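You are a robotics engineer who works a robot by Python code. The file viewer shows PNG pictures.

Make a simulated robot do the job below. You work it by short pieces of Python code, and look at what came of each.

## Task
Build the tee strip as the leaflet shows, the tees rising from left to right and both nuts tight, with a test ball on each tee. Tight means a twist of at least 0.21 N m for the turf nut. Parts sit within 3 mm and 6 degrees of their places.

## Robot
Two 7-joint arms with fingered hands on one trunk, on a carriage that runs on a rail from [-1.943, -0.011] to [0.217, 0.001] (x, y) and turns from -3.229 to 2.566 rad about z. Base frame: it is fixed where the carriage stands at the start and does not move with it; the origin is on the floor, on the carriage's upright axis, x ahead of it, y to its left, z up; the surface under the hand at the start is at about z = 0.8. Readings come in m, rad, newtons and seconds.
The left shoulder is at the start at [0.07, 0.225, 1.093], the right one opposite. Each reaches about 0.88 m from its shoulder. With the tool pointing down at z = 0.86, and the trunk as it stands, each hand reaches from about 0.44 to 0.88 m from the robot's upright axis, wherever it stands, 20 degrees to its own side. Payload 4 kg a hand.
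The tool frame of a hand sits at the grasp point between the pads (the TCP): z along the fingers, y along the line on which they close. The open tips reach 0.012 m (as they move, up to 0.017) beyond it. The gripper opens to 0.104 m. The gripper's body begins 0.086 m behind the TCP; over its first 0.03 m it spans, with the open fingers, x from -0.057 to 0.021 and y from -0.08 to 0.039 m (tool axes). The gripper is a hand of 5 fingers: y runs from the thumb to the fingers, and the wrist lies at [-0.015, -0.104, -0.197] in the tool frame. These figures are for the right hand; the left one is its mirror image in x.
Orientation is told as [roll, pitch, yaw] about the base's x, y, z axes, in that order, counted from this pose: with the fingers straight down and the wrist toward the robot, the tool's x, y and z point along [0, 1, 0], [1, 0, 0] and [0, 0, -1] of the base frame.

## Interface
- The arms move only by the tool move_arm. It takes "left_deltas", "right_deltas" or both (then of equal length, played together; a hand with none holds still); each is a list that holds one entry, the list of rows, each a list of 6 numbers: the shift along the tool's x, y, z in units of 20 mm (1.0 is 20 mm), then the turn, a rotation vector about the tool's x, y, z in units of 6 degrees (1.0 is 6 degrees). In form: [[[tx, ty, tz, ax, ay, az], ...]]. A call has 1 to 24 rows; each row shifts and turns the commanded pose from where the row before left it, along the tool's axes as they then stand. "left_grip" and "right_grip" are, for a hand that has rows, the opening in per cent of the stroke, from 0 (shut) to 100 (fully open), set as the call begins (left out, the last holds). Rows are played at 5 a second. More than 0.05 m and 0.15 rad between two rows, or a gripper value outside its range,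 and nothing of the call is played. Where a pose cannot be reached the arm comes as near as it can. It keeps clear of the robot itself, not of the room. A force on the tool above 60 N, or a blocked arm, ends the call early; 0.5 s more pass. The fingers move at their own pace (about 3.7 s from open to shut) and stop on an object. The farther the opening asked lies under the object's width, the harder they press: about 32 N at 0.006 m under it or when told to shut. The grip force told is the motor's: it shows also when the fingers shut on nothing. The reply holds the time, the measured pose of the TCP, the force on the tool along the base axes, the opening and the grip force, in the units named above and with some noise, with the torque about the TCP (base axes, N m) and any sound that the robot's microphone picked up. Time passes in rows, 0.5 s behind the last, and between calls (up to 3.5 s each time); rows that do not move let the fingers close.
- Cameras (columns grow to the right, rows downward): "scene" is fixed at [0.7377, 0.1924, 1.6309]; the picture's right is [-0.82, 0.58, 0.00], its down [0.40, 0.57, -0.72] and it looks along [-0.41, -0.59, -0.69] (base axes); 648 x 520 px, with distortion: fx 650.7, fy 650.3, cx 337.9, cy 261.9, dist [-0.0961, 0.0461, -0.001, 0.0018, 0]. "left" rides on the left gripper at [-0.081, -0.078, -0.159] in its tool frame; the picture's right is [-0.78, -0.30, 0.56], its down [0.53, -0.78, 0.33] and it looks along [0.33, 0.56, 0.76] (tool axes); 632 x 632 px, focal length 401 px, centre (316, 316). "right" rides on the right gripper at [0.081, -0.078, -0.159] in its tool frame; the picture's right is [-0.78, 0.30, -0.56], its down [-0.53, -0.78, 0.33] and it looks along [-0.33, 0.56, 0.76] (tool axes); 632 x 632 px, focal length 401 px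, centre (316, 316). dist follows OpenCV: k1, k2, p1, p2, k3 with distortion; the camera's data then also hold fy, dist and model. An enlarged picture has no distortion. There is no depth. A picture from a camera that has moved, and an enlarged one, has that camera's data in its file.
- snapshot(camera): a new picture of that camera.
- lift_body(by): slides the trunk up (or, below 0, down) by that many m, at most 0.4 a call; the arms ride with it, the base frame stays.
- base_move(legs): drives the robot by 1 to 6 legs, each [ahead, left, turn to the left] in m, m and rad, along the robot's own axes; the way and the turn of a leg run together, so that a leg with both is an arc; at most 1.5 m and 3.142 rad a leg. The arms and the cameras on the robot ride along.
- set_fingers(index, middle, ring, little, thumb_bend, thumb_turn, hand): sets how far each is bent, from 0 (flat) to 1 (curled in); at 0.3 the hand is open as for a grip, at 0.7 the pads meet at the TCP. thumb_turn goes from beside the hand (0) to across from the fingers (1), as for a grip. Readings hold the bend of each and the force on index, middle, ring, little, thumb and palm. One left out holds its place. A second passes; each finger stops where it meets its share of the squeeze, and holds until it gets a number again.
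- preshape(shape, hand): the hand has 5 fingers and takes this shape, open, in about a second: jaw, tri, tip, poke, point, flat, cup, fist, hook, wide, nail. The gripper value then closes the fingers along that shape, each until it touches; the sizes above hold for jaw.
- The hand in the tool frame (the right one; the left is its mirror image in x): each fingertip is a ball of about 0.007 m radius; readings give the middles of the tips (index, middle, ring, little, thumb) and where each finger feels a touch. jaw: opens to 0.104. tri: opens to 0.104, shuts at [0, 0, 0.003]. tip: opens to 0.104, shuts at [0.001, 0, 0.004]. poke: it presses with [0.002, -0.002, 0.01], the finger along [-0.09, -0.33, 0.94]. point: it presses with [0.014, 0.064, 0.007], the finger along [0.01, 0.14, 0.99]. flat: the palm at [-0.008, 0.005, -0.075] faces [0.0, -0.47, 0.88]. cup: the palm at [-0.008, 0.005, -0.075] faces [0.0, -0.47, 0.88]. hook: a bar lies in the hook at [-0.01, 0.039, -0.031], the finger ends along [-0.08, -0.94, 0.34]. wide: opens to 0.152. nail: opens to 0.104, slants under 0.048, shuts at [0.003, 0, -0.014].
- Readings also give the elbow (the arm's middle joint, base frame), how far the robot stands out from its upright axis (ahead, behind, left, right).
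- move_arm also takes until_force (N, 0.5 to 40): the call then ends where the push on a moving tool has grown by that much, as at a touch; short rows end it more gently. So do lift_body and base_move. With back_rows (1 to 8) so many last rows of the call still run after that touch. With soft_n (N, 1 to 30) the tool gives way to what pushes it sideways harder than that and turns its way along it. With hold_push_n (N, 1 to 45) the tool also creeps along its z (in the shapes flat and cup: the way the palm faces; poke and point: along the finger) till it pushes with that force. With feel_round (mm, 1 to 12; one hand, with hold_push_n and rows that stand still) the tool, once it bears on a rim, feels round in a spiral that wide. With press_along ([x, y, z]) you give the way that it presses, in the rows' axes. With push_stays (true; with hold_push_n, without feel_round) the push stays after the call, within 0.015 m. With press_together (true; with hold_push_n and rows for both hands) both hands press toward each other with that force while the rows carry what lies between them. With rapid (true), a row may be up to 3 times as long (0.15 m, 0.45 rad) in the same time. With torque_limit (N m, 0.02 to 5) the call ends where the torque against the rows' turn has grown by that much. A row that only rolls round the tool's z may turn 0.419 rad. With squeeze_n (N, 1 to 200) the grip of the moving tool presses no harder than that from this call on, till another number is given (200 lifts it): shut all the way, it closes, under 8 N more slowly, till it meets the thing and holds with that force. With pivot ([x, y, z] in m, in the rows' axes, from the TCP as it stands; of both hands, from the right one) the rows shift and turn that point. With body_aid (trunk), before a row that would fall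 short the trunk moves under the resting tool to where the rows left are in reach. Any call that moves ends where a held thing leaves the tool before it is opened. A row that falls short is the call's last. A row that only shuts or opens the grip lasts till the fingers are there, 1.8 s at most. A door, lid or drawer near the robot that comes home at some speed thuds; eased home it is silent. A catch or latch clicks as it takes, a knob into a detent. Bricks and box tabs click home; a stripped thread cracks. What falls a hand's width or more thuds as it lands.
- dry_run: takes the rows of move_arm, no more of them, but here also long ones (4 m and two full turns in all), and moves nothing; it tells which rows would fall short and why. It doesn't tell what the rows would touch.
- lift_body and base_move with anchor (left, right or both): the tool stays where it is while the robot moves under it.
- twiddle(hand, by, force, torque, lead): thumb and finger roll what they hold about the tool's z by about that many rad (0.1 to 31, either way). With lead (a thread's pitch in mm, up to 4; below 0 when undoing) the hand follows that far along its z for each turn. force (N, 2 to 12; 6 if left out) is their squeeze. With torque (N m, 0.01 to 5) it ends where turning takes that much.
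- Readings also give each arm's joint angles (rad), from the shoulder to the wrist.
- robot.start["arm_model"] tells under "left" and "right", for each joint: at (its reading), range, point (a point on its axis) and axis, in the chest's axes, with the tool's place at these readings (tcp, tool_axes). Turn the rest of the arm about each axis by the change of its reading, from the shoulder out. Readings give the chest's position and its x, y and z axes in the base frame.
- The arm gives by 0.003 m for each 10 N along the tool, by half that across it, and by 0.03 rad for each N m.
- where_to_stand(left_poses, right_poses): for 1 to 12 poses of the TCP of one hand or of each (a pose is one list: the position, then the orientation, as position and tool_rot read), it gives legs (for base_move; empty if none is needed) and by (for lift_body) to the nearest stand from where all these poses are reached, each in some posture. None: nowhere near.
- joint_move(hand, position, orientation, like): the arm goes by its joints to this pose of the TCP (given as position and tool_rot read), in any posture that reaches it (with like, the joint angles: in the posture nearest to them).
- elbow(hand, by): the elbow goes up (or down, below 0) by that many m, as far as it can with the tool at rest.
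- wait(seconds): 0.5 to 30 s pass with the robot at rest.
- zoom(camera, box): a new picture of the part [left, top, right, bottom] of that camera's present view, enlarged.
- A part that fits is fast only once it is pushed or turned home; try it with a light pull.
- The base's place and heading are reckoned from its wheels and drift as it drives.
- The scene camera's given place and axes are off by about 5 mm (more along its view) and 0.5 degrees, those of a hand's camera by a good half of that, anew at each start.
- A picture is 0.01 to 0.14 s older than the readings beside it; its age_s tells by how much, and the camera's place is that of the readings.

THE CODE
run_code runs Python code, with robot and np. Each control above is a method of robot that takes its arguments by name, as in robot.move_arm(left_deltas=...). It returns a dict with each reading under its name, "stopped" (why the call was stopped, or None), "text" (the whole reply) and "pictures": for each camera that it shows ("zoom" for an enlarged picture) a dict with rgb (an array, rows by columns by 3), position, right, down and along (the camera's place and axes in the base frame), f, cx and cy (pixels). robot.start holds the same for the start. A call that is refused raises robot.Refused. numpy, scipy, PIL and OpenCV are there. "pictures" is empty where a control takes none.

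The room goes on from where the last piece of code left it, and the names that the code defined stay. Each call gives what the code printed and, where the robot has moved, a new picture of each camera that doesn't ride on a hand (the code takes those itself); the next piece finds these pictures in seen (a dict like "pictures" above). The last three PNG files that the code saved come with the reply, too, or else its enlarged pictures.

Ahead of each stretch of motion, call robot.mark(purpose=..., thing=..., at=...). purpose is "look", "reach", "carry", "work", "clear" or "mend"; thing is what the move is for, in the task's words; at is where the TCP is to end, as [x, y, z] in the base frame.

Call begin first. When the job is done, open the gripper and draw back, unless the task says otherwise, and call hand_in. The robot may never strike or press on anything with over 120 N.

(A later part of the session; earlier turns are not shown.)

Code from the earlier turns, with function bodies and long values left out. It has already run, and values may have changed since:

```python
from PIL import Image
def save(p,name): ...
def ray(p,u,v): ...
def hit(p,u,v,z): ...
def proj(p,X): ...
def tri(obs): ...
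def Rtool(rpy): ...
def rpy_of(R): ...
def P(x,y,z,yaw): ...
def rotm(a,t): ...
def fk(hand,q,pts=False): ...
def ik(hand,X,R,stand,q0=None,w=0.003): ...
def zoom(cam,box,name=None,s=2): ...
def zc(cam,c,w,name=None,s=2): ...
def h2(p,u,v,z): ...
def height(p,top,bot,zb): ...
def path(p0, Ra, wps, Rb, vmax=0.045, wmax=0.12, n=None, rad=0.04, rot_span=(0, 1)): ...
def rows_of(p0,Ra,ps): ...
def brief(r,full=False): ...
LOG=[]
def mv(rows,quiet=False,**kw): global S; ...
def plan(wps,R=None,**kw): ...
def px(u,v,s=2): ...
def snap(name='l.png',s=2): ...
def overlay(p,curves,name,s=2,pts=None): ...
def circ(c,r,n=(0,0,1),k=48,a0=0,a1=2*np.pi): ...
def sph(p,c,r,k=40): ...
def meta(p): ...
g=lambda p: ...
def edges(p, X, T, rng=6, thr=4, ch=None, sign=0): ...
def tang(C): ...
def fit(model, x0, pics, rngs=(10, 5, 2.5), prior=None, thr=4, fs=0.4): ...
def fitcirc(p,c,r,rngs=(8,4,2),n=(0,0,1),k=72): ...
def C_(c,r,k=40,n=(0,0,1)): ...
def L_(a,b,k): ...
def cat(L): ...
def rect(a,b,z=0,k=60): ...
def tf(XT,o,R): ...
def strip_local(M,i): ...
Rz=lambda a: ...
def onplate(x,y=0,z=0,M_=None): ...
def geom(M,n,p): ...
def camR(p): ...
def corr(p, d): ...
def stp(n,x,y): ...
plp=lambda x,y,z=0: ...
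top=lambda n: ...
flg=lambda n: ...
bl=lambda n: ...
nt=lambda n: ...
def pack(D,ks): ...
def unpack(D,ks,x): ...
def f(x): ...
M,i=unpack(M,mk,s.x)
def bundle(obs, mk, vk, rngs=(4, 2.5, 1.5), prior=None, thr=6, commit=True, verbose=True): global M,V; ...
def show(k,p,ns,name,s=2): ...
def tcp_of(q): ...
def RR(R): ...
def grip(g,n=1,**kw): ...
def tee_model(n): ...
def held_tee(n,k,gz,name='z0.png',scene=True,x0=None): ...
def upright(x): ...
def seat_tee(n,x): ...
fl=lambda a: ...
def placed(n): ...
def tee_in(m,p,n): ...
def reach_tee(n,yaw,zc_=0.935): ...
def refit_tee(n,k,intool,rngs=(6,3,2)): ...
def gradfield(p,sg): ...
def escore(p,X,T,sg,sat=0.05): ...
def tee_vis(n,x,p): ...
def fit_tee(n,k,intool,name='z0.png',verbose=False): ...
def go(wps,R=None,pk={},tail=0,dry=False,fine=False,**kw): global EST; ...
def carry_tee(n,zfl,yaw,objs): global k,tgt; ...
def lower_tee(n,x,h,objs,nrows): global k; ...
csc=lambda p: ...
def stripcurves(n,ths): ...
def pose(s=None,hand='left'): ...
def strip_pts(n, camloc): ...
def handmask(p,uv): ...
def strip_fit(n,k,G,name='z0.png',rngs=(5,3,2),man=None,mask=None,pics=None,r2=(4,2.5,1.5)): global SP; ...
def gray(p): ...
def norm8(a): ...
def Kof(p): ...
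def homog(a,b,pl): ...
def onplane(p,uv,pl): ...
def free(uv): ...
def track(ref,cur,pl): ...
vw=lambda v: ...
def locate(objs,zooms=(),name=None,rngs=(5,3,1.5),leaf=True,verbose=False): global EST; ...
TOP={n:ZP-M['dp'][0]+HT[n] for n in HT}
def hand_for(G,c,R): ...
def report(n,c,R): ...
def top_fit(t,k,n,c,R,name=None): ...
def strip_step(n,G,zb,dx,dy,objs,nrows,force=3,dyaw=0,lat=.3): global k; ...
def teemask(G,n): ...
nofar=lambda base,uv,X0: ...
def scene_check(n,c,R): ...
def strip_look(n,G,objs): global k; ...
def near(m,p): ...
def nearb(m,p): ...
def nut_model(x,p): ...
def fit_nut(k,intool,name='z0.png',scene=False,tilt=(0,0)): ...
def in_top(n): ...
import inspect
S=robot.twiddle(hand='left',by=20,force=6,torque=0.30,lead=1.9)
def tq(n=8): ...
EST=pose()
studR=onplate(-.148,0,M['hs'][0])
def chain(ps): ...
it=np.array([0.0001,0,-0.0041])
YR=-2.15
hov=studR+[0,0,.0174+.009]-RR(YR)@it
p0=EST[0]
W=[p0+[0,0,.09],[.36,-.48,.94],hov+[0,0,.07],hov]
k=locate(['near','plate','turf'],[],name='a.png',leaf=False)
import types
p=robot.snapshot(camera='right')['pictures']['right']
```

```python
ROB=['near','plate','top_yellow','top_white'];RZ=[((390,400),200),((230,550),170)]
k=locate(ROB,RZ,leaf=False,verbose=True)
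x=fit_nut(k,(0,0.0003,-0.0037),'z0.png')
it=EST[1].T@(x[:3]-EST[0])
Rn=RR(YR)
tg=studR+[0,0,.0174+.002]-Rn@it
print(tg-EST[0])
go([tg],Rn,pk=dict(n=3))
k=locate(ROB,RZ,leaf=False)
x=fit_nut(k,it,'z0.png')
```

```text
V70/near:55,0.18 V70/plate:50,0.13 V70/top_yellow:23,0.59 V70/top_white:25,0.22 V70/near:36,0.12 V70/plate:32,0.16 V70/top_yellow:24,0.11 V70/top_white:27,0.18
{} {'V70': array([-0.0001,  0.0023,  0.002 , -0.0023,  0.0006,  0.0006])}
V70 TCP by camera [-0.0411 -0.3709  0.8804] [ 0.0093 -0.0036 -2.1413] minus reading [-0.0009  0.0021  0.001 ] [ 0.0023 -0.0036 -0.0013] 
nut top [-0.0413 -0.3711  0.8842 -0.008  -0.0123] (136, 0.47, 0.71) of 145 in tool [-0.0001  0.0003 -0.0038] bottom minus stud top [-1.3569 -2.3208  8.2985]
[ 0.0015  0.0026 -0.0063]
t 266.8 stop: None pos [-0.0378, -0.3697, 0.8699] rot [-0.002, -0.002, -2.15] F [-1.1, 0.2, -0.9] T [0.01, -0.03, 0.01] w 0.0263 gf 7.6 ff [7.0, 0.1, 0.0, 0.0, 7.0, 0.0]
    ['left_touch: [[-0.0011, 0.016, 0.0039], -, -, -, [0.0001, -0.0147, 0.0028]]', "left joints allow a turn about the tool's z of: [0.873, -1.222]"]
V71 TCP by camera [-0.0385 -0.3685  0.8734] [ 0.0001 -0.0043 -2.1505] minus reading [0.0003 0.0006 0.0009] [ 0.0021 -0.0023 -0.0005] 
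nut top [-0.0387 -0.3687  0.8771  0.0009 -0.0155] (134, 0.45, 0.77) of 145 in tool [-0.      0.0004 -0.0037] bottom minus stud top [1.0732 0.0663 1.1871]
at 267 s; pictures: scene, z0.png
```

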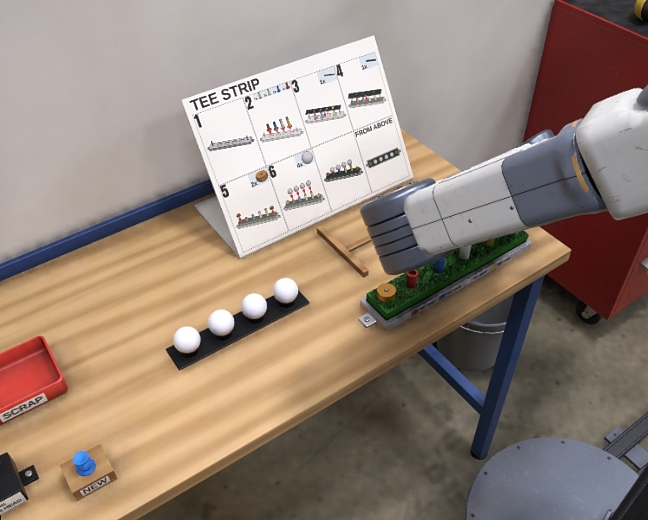

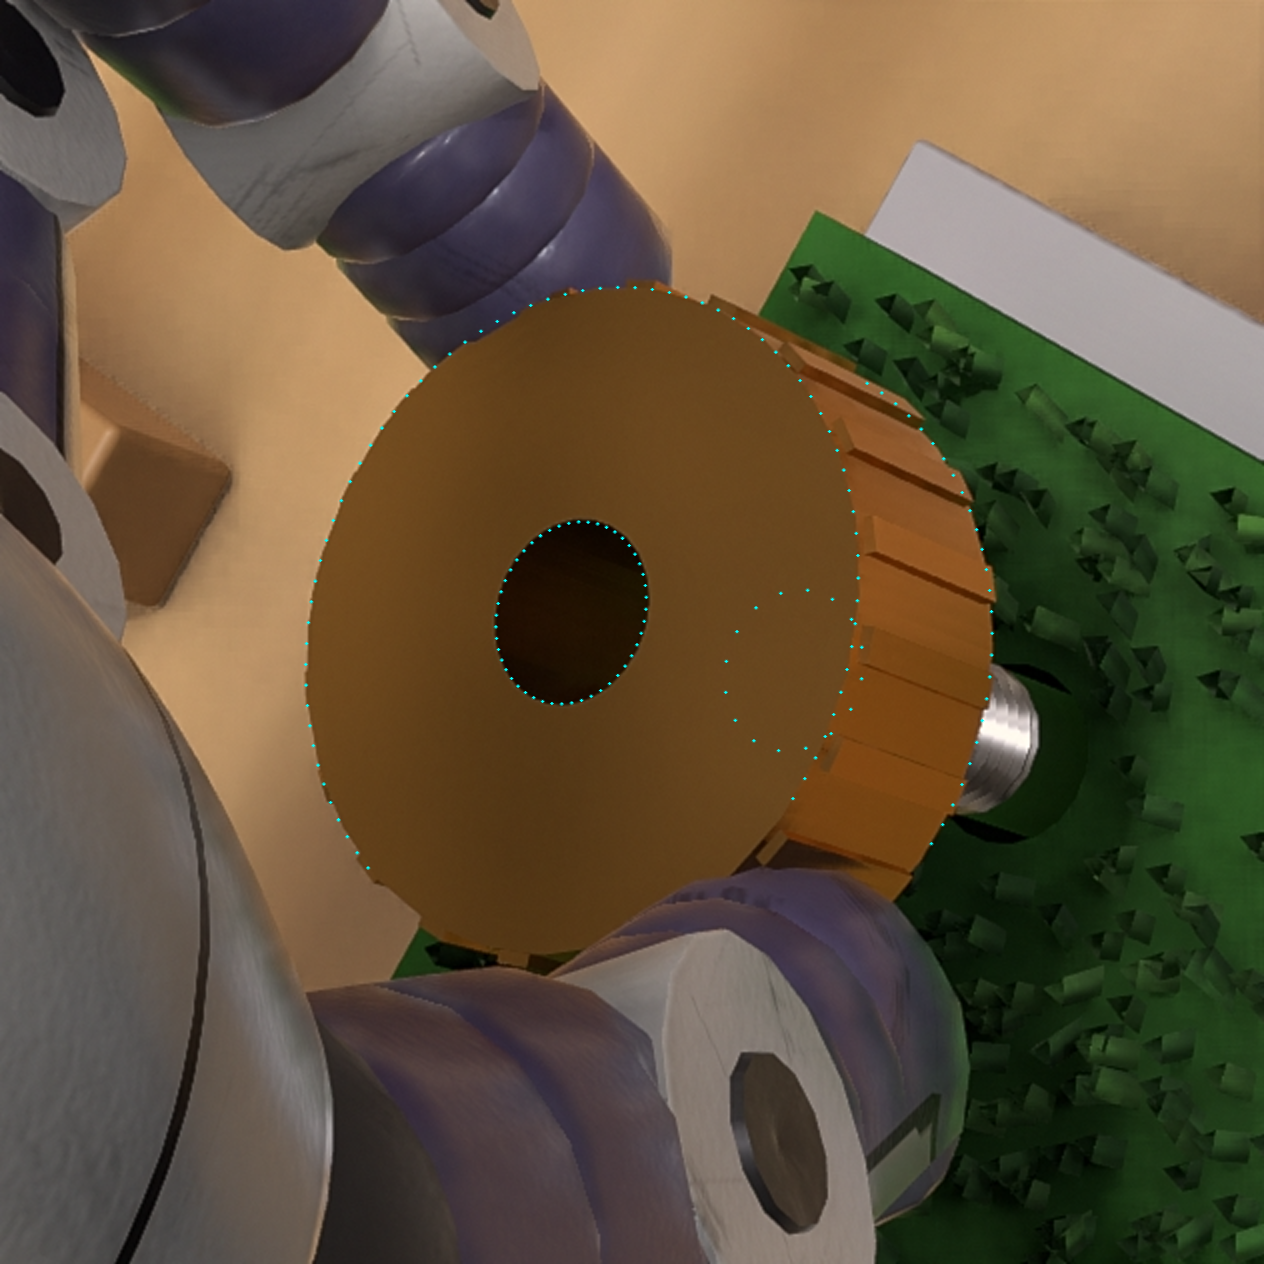

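```python
p0,R0_=EST
ps=[(p0+[-.0009,0,-.0005],R0_)]+[(p0+[-.0009,0,-.0005-.002*i],R0_) for i in range(1,9)]
mv(rows_of(p0,R0_,ps),until_force=3)
k=locate(ROB,RZ,leaf=False,name='a.png')
x=fit_nut(k,it,'z0.png')
```

```text
t 269.2 stop: stopped in row 9 (left hand): the force on the tool changed by as much as was asked; the commanded pose now lies on the row's line, as far along as the tool got pos [-0.0386, -0.3693, 0.8568] rot [-0.002, -0.002, -2.15] F [0.6, 0.0, 1.1] T [-0.02, 0.04, 0.0] w 0.0259 gf 7.7 ff [7.6, 0.0, 0.0, 0.0, 7.6, 0.0]
    ['left_touch: [[-0.0007, 0.0156, 0.0035], -, -, -, [-0.0004, -0.0148, 0.0034]]', "left joints allow a turn about the tool's z of: [0.698, -1.222]", "stopped in row 9 (left hand): the force on the tool changed by as much as was asked; the commanded pose now lies on the row's line, as far along as the tool got"]
V72 TCP by camera [-0.0397 -0.3678  0.8595] [-0.0011 -0.0045 -2.1498] minus reading [-0.0001  0.0009  0.0001] [ 0.0009 -0.0025  0.0002] 
nut top [-0.0397 -0.3679  0.8634  0.0049 -0.0018] (131, 0.49, 0.73) of 145 in tool [ 0.      0.     -0.0039] bottom minus stud top [  0.0092   0.719  -12.5444]
at 269 s; pictures: scene, a.png, z0.png
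```

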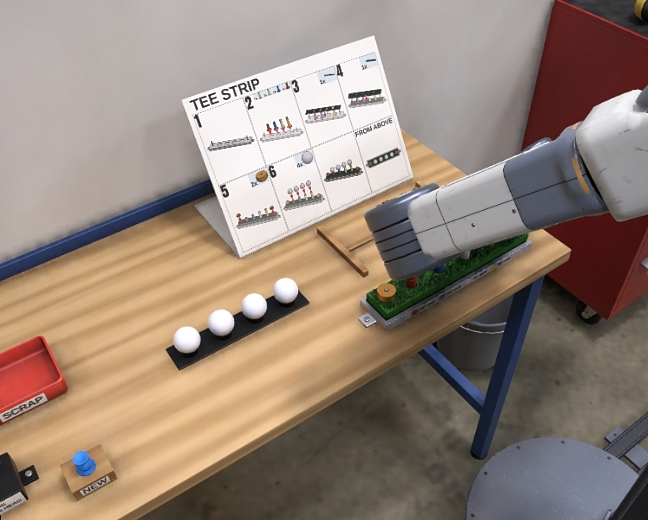

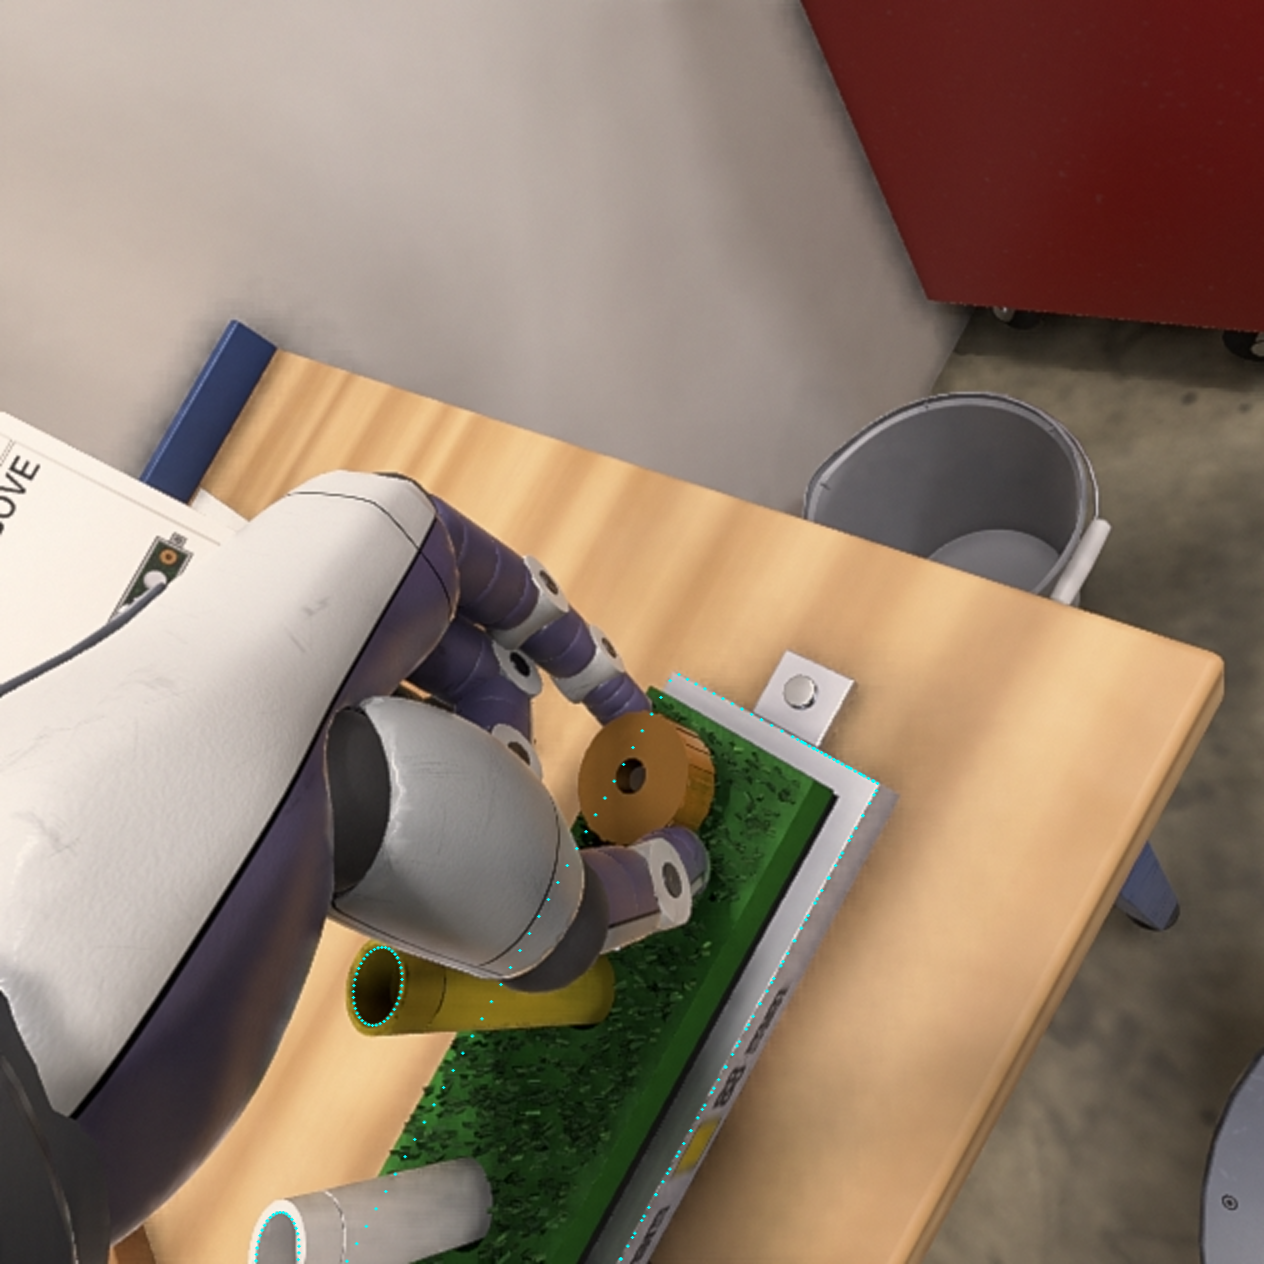

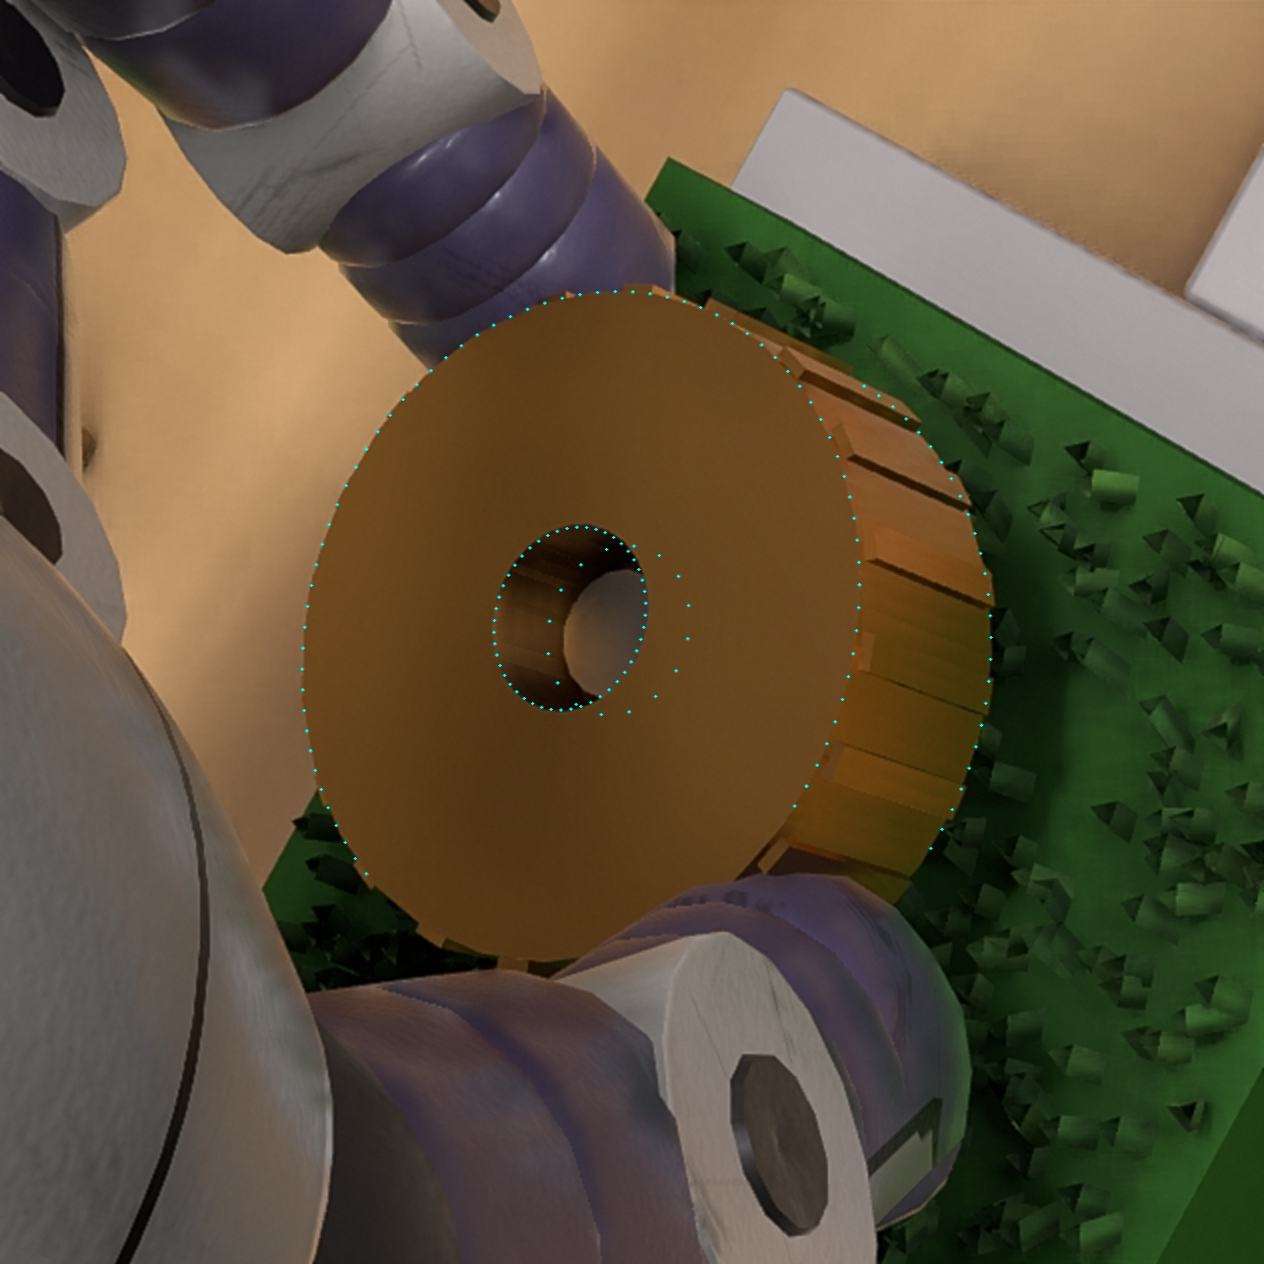

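```python
robot.mark(purpose="work",thing="second turf nut: screw down on the right stud",at=fl(EST[0]-[0,0,.0057]))
S=robot.twiddle(hand='left',by=18.3,force=6,torque=0.1,lead=1.5)
brief(S,True);EST=pose()
k=locate(ROB,RZ,leaf=False)
x=fit_nut(k,(0,0,-0.003),'z0.png')
```

```text
t 322.7 stop: None pos [-0.0377, -0.3702, 0.8533] rot [-0.002, -0.002, -2.15] F [0.4, -0.6, 1.1] T [0.01, 0.0, -0.01] w 0.0327 gf 0.1 ff [0.1, 0.1, 0.0, 0.0, 0.0, 0.0]
    ['fingers rolled: 18.291', 'strokes: 27']
   q [0.829, 0.162, -1.799, 1.707, 0.22, -1.002, 1.061] elbow [0.3377, -0.2312, 1.1249] tips [[-0.0003, 0.0247, 0.0034], [0.0082, -0.0026, -0.051], [0.0246, -0.0057, -0.059], [0.0376, -0.0075, -0.0654], [-0.0002, -0.0249, 0.003]] chest [0.0005, -0.0, 1.3536]
V73 TCP by camera [-0.0391 -0.3683  0.8553] [-0.0011 -0.0039 -2.1496] minus reading [-0.0004  0.0013 -0.0006] [ 0.0009 -0.0019  0.0004] 
nut top [-0.0397 -0.368   0.8589  0.0041 -0.0012] (151, 0.45, 0.89) of 170 in tool [-0.0007  0.0001 -0.0036] bottom minus stud top [  0.0153   0.6107 -17.0182]
at 323 s; pictures: scene, z0.png
```

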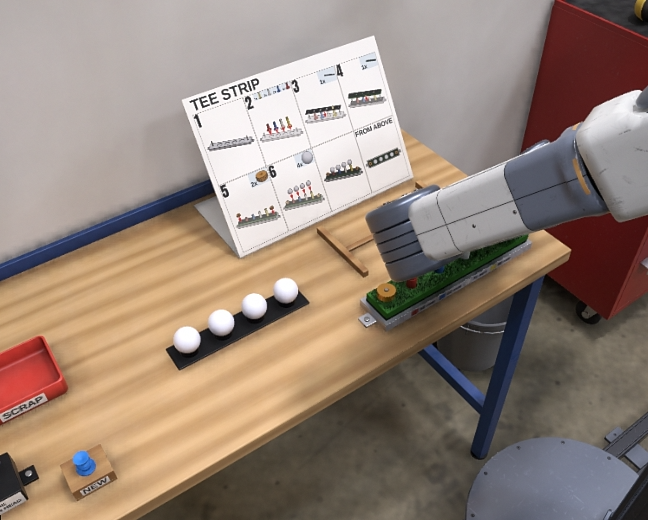

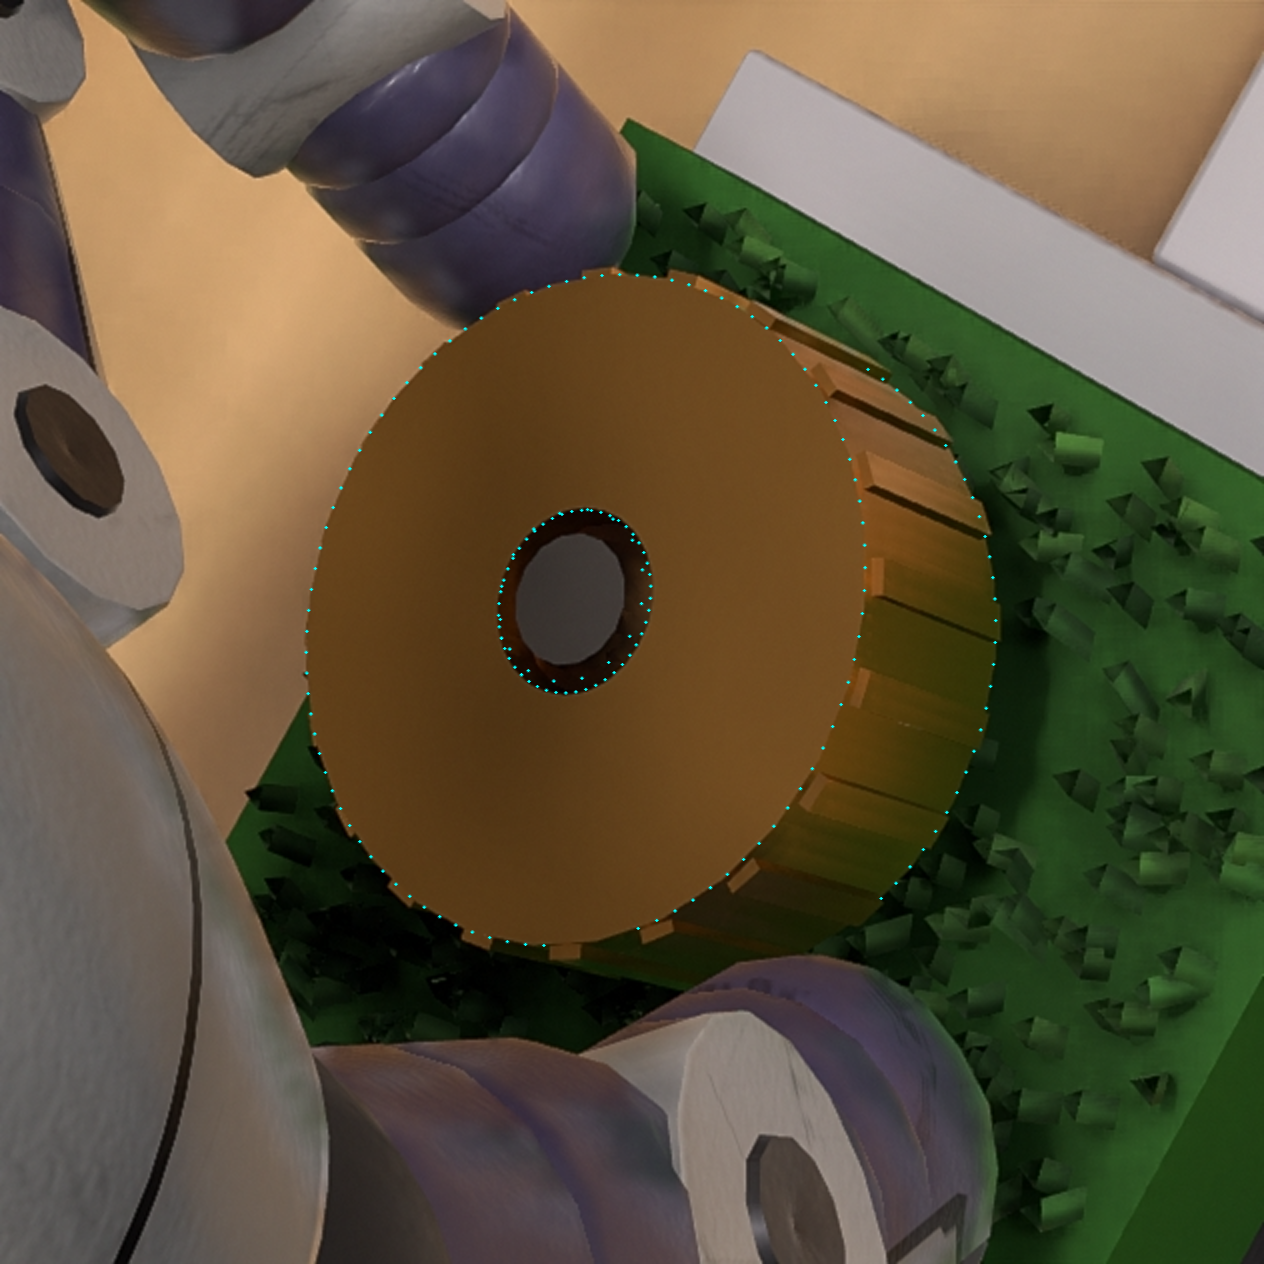

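```python
S=robot.twiddle(hand='left',by=11,force=8,torque=0.12,lead=0.8)
brief(S,True);EST=pose()
k=locate(ROB,RZ,leaf=False)
x=fit_nut(k,(0,0,-0.003),'z0.png')
```

```text
t 362.8 stop: None pos [-0.0393, -0.371, 0.8517] rot [-0.002, -0.002, -2.15] F [-0.2, 0.4, -0.7] T [0.02, 0.02, 0.04] w 0.0363 gf 0.0 ff [0.0, 0.0, 0.0, 0.1, 0.0, 0.1]
    ['left_mean force: [0.71, -0.09, -0.04]', 'right_mean force: [-0.02, -0.06, 0.11]', 'fingers rolled: 10.996', 'strokes: 19']
   q [0.827, 0.161, -1.799, 1.702, 0.218, -0.998, 1.059] elbow [0.3412, -0.23, 1.1211] tips [[-0.0004, 0.0243, 0.0038], [0.0082, -0.0035, -0.0501], [0.0245, -0.006, -0.0581], [0.0362, -0.0069, -0.0645], [0.0015, -0.025, 0.0031]] chest [0.0005, -0.0, 1.3536]
V74 TCP by camera [-0.0396 -0.3685  0.854 ] [-0.0015 -0.0038 -2.1496] minus reading [ 0.0007  0.0019 -0.0003] [ 0.0005 -0.0018  0.0004] 
nut top [-0.0398 -0.3679  0.8582  0.0028 -0.0011] (156, 0.49, 0.85) of 176 in tool [-0.0004 -0.0003 -0.0042] bottom minus stud top [  0.0086   0.6251 -17.7365]
at 363 s; pictures: scene, z0.png
```

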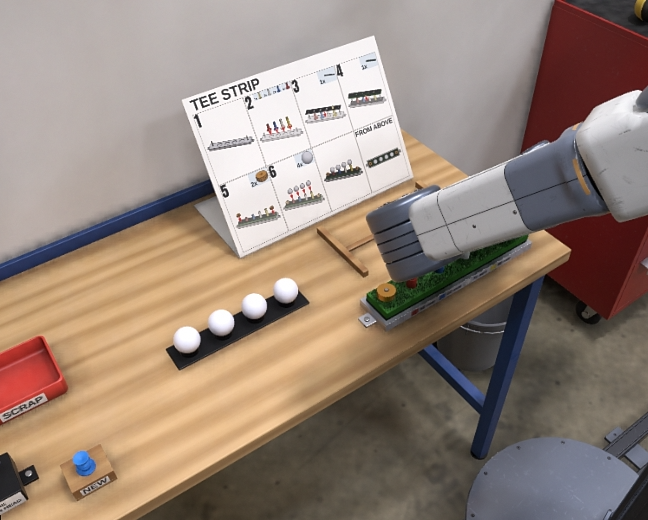

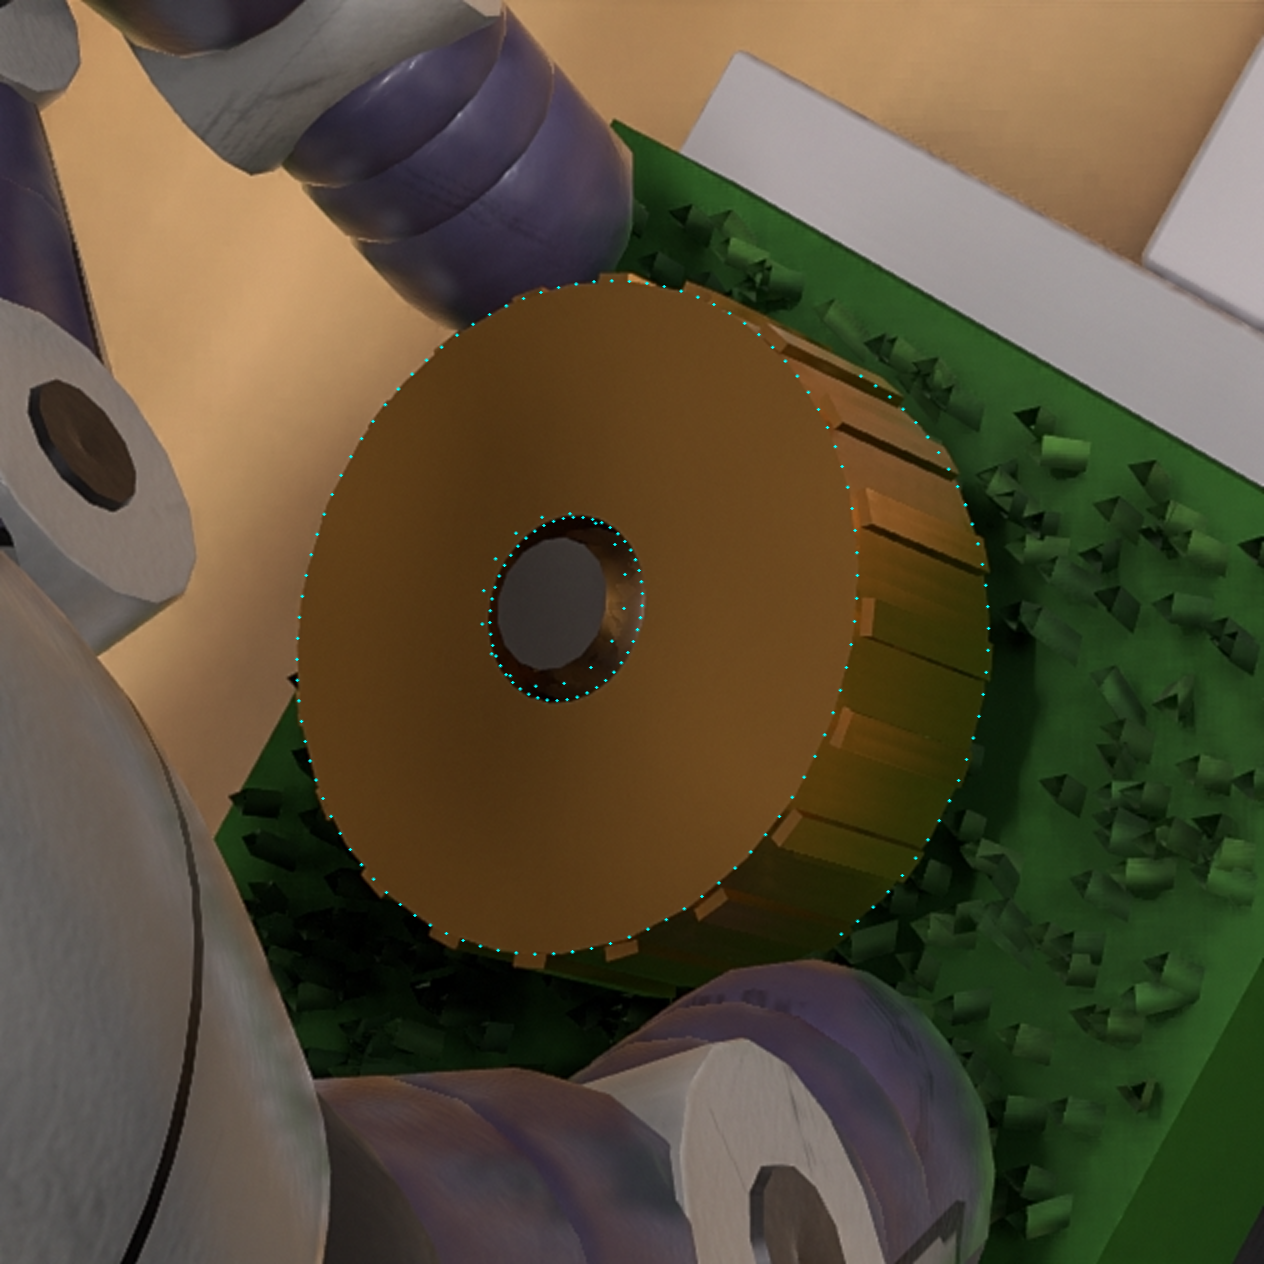

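```python
cp=np.array([-0.081,-0.078,-0.159]);cr=np.array([-0.78,-0.30,0.56]);cd=np.array([0.53,-0.78,0.33]);ca=np.array([0.33,0.56,0.76])
def tray(u,v): d=ca+cr*(u/2-316)/401+cd*(v/2-316)/401;return d/np.linalg.norm(d)
for nme,(u,v),rp,xs in (('IP disc',(672,878),0,(-.011,-.009)),('MCP',(540,925),67,(-.006,-.003,0,.003)),('bulb',(455,835),120,(-.015,-.01,-.005,0))):
    for xx in xs:
        d=tray(u,v);t=(xx-cp[0])/d[0];print(nme,cp+t*d,'r',t*np.arccos(d@tray(u+rp*.7,v-rp*.7)))
yl=np.r_[M['in_yellow'][:2],TOP['yellow']]
for yaw in (-1.9,-2.0,-2.15,-2.5,-2.6,-2.7,-2.8): print(yaw,RR(yaw).T@(yl-EST[0]))
```

```text
code91:5: RuntimeWarning: invalid value encountered in arccos
  d=tray(u,v);t=(xx-cp[0])/d[0];print(nme,cp+t*d,'r',t*np.arccos(d@tray(u+rp*.7,v-rp*.7)))
IP disc [-0.011  -0.0308 -0.0218] r nan
IP disc [-0.009  -0.0295 -0.0179] r nan
MCP [-0.006  -0.0401 -0.0591] r 0.009836274196246325
MCP [-0.003  -0.0386 -0.0551] r 0.010229725164096178
MCP [ 0.     -0.0371 -0.0512] r 0.010623176131946032
MCP [ 0.003  -0.0356 -0.0472] r 0.011016627099795884
bulb [-0.015  -0.0335 -0.0843] r 0.015170896279184743
bulb [-0.01   -0.0302 -0.0787] r 0.016320206603365407
bulb [-0.005  -0.0268 -0.073 ] r 0.017469516927546065
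bulb [ 0.     -0.0234 -0.0674] r 0.01861882725172673
-1.9 [ 0.0524 -0.0179 -0.0484]
-2.0 [ 0.0504 -0.0231 -0.0484]
-2.15 [ 0.0464 -0.0303 -0.0484]
-2.5 [ 0.0332 -0.0444 -0.0484]
-2.6 [ 0.0286 -0.0475 -0.0484]
-2.7 [ 0.0237 -0.0501 -0.0484]
-2.8 [ 0.0186 -0.0522 -0.0484]
at 363 s; pictures: none, as the robot has not moved
```

```python
robot.mark(purpose="work",thing="second turf nut: tighten by the wrist",at=fl(EST[0]))
grip(0,squeeze_n=16)
mv([[0,0,0,0,0,0.045/np.radians(6)]]*14,torque_limit=0.31)
brief(S,True);EST=pose()
k=locate(ROB,[],leaf=False,name='a.png')
x=fit_nut(k,(0,0,-0.004),'z0.png')
```

```text
t 364.3 stop: None pos [-0.0395, -0.3712, 0.8513] rot [-0.002, -0.002, -2.15] F [-0.4, -0.7, -0.9] T [-0.01, 0.0, -0.06] w 0.0263 gf 16.1 ff [15.0, 0.0, 0.0, 0.1, 14.8, 0.1]
    ['left_mean force: [-0.01, -0.58, -0.01]', 'left_touch: [[-0.0005, 0.015, 0.0043], -, -, -, [-0.0003, -0.0157, 0.0021]]', 'right_mean force: [0.03, -0.05, 0.08]', "left joints allow a turn about the tool's z of: [0.873, -1.047]"]
t 369.9 stop: None pos [-0.0394, -0.3715, 0.8515] rot [-0.002, 0.001, -2.772] F [0.4, -0.6, 0.2] T [-0.05, -0.01, 0.3] w 0.0253 gf 16.3 ff [16.5, 0.0, 0.1, 0.0, 16.7, 0.0]
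    ['left_touch: [[-0.0013, 0.0156, 0.0039], -, -, -, [0.001, -0.0166, 0.0036]]', "left joints allow a turn about the tool's z of: [0.175, -1.745]"]
t 369.9 stop: None pos [-0.0394, -0.3715, 0.8515] rot [-0.002, 0.001, -2.772] F [0.4, -0.6, 0.2] T [-0.05, -0.01, 0.3] w 0.0253 gf 16.3 ff [16.5, 0.0, 0.1, 0.0, 16.7, 0.0]
    ['left_touch: [[-0.0013, 0.0156, 0.0039], -, -, -, [0.001, -0.0166, 0.0036]]', "left joints allow a turn about the tool's z of: [0.175, -1.745]"]
   q [1.155, 0.099, -2.08, 1.593, 0.768, -0.466, 0.483] elbow [0.3377, -0.2944, 1.2091] tips [[0.0001, 0.019, 0.0041], [0.0088, -0.0024, -0.0584], [0.0254, -0.0043, -0.0655], [0.0363, -0.0047, -0.0715], [-0.0001, -0.0207, 0.0023]] chest [-0.0005, 0.0015, 1.3533]
V75 TCP by camera [-0.0402 -0.3684  0.8533] [-0.0063 -0.0048 -2.7688] minus reading [ 0.0002  0.0025 -0.0008] [-0.0043 -0.0058  0.0032] 
nut top [-0.0392 -0.368   0.8577  0.0033 -0.0048] (134, 0.49, 0.76) of 146 in tool [-0.     -0.001  -0.0043] bottom minus stud top [  0.5315   0.5825 -18.2404]
at 370 s; pictures: scene, a.png, z0.png
```

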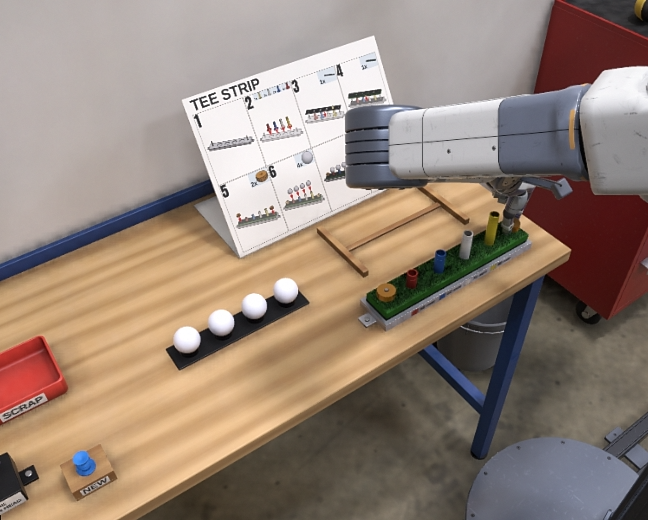

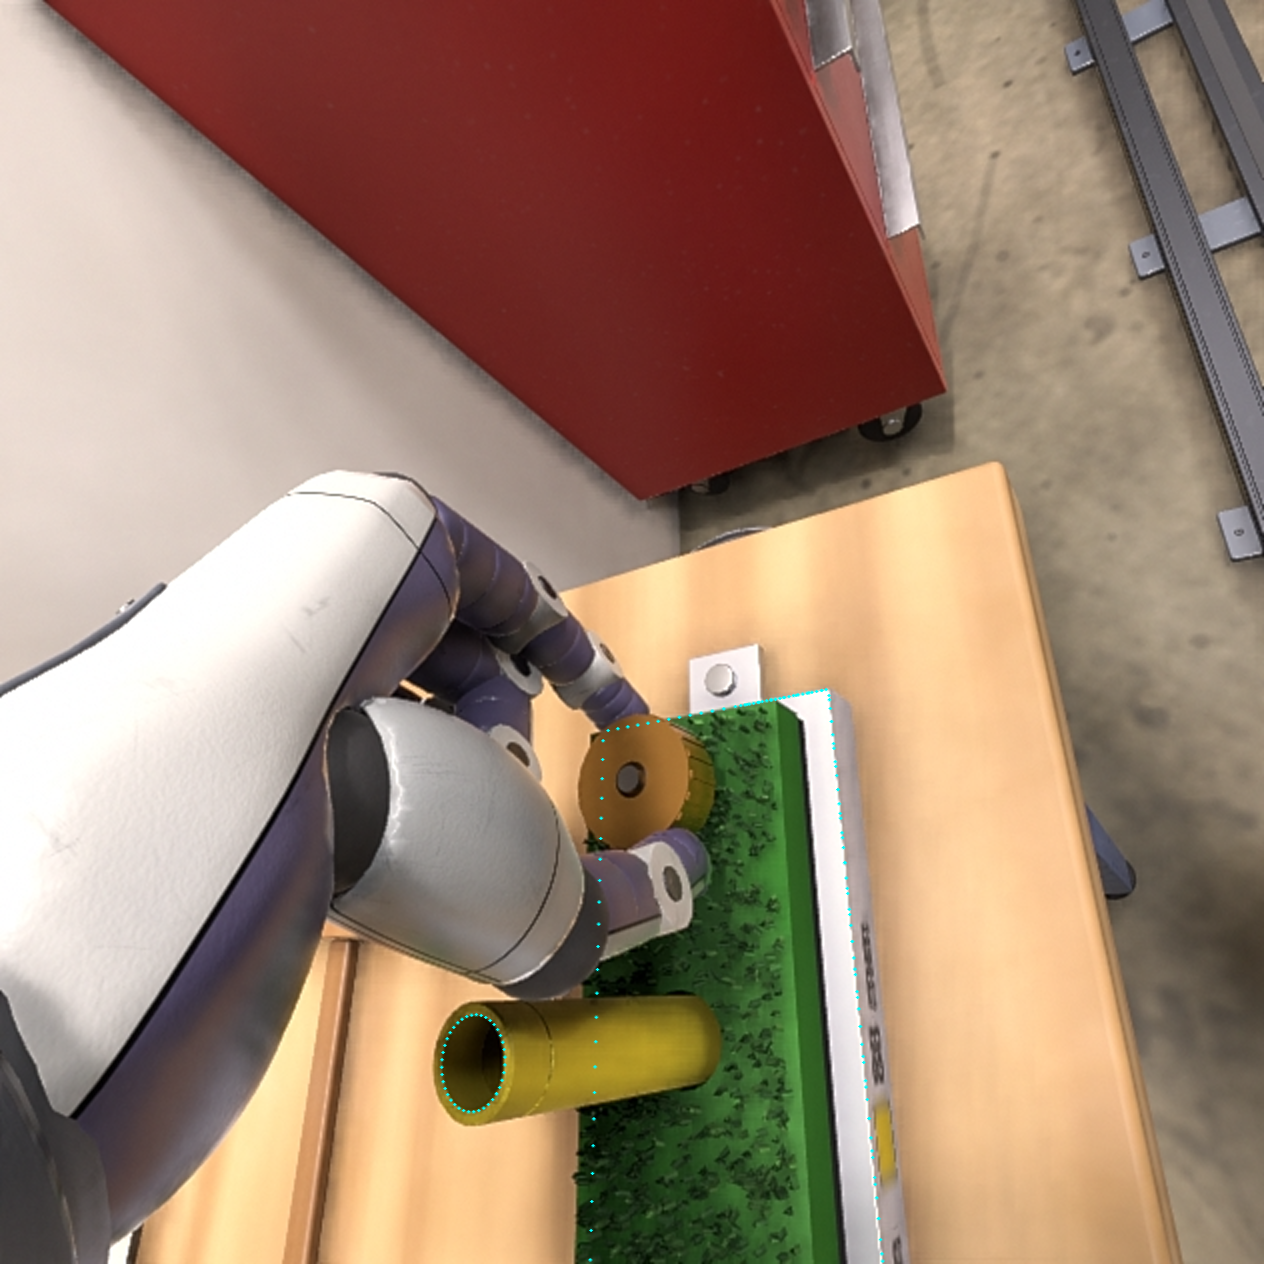

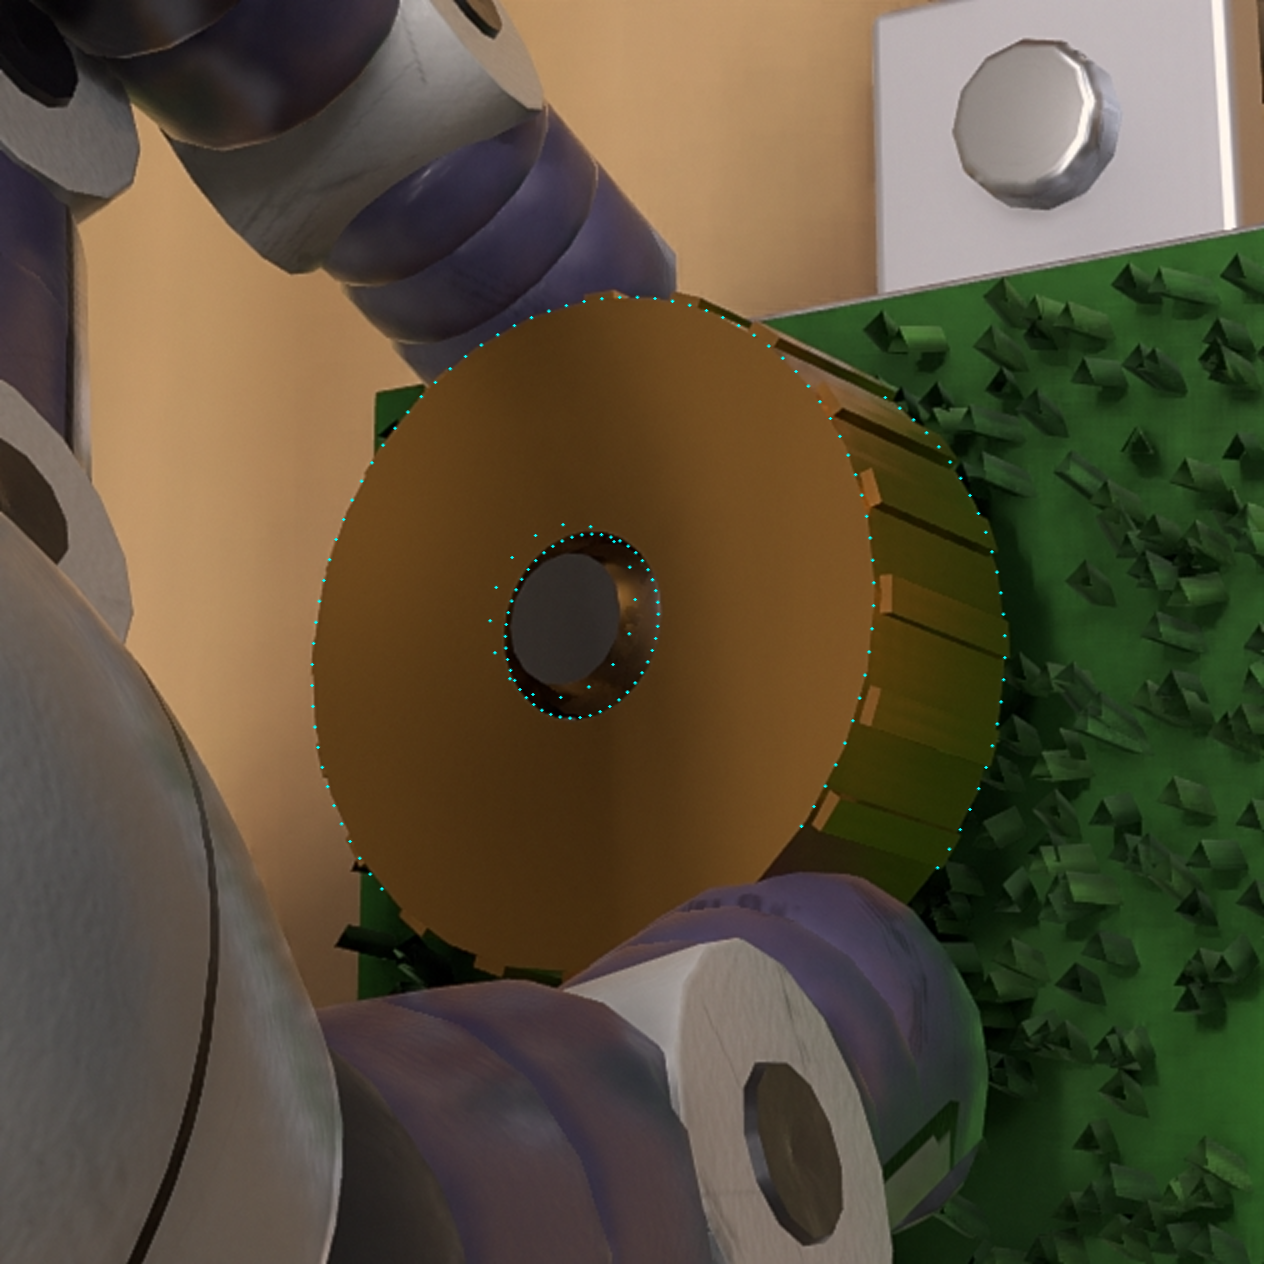

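```python
r=robot.wait(seconds=0.5);print(r['left_ft_torque'],[l for l in r['text'].split('\n') if 'mean' in l])
seenw=set()
for l in LOG:
    key=(l['left_shape'],round(l['left_width'],2))
    if key not in seenw: seenw.add(key);print(l['time'],key,l['left_bend'],l['left_fingertips'])
for xx in (0,.002,.004):
    d=tray(541,743);t=(xx-cp[0])/d[0];print(cp+t*d)
print({k_:v for k_,v in M.items() if 'ball' in k_ or 'in_' in k_ or k_ in('hb','zb')})
```

```text
[-0.01, 0.0, 0.32] ['left_mean force: [0.54, 0.69, 0.46]', 'right_mean force: [0.0, 0.11, -0.07]']
12.3 ('tri', 0.05) [0.51, 0.51, 0.95, 0.96, 0.51, 1.0] [[-0.0082, 0.0317, 0.0034], [0.0086, 0.0322, 0.003], [0.0255, -0.0074, -0.0548], [0.0357, -0.0088, -0.0627], [-0.0005, -0.0318, 0.0036]]
13.9 ('tri', 0.03) [0.58, 0.58, 0.95, 0.96, 0.58, 1.0] [[-0.0078, 0.0234, 0.0041], [0.009, 0.023, 0.004], [0.0255, -0.0074, -0.0548], [0.0358, -0.0076, -0.061], [0.0002, -0.0239, 0.0032]]
15.9 ('tri', 0.01) [0.67, 0.66, 0.98, 0.99, 0.65, 1.0] [[-0.0089, 0.01, 0.0032], [0.0088, 0.0121, 0.0035], [0.0239, -0.0068, -0.0599], [0.0356, -0.0071, -0.0659], [0.0006, -0.0144, 0.0028]]
21.9 ('tri', 0.04) [0.56, 0.57, 0.96, 0.97, 0.56, 1.0] [[-0.0089, 0.0253, 0.004], [0.0077, 0.025, 0.0037], [0.0254, -0.0066, -0.0554], [0.0368, -0.0091, -0.0633], [0.0003, -0.0263, 0.0034]]
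73.1 ('tri', 0.07) [0.42, 0.42, 0.95, 0.96, 0.41, 0.99] [[-0.0088, 0.0418, 0.0034], [0.0076, 0.043, 0.004], [0.0244, -0.0071, -0.0559], [0.0356, -0.0078, -0.0621], [-0.0001, -0.0438, 0.0034]]
88.7 ('jaw', 0.07) [0.44, 0.44, 0.43, 0.44, 0.43, 0.99] [[-0.0064, 0.0405, 0.0032], [0.0112, 0.0408, 0.0038], [0.0285, 0.0422, 0.0012], [0.0426, 0.0429, -0.0131], [-0.0012, -0.0421, 0.0029]]
89.4 ('jaw', 0.06) [0.48, 0.46, 0.46, 0.46, 0.46, 1.0] [[-0.0066, 0.0355, 0.0036], [0.0121, 0.038, 0.0039], [0.0282, 0.0386, 0.0008], [0.0432, 0.0399, -0.0122], [0.0006, -0.0354, 0.0034]]
93.1 ('fingers', 0.05) [0.49, 0.49, 0.46, 0.46, 0.56, 0.99] [[-0.0068, 0.0335, 0.0051], [0.0112, 0.0335, 0.0057], [0.0282, 0.0386, 0.0008], [0.0431, 0.0416, -0.0122], [-0.0034, -0.0318, 0.0041]]
133.9 ('tip', 0.04) [0.55, 0.93, 0.95, 0.96, 0.55, 1.0] [[-0.0001, 0.0264, 0.0039], [0.0094, -0.0041, -0.0469], [0.0253, -0.0069, -0.0546], [0.0378, -0.0084, -0.0613], [0.0005, -0.0281, 0.0037]]
135.5 ('tip', 0.03) [0.6, 0.97, 0.99, 1.0, 0.6, 1.0] [[0.0008, 0.0206, 0.0035], [0.0087, -0.0039, -0.0543], [0.0241, -0.0066, -0.0614], [0.0358, -0.0072, -0.0661], [0.0001, -0.0211, 0.003]]
[ 0.      0.002  -0.0368]
[ 0.002   0.004  -0.0338]
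[ 0.004   0.006  -0.0307]
{'ball1': array([ 0.5687, -0.482 ]), 'ball2': array([ 0.5067, -0.4822]), 'ball3': array([ 0.4446, -0.4823]), 'ball4': array([ 0.3826, -0.4825]), 'hb': array([0.0211]), 'hball': array([0.0307]), 'in_red': array([ 0.2007, -0.3683]), 'in_blue': array([ 0.1389, -0.3685]), 'in_white': array([ 0.0778, -0.3684]), 'in_yellow': array([ 0.0158, -0.3685])}
at 370 s; pictures: scene
```

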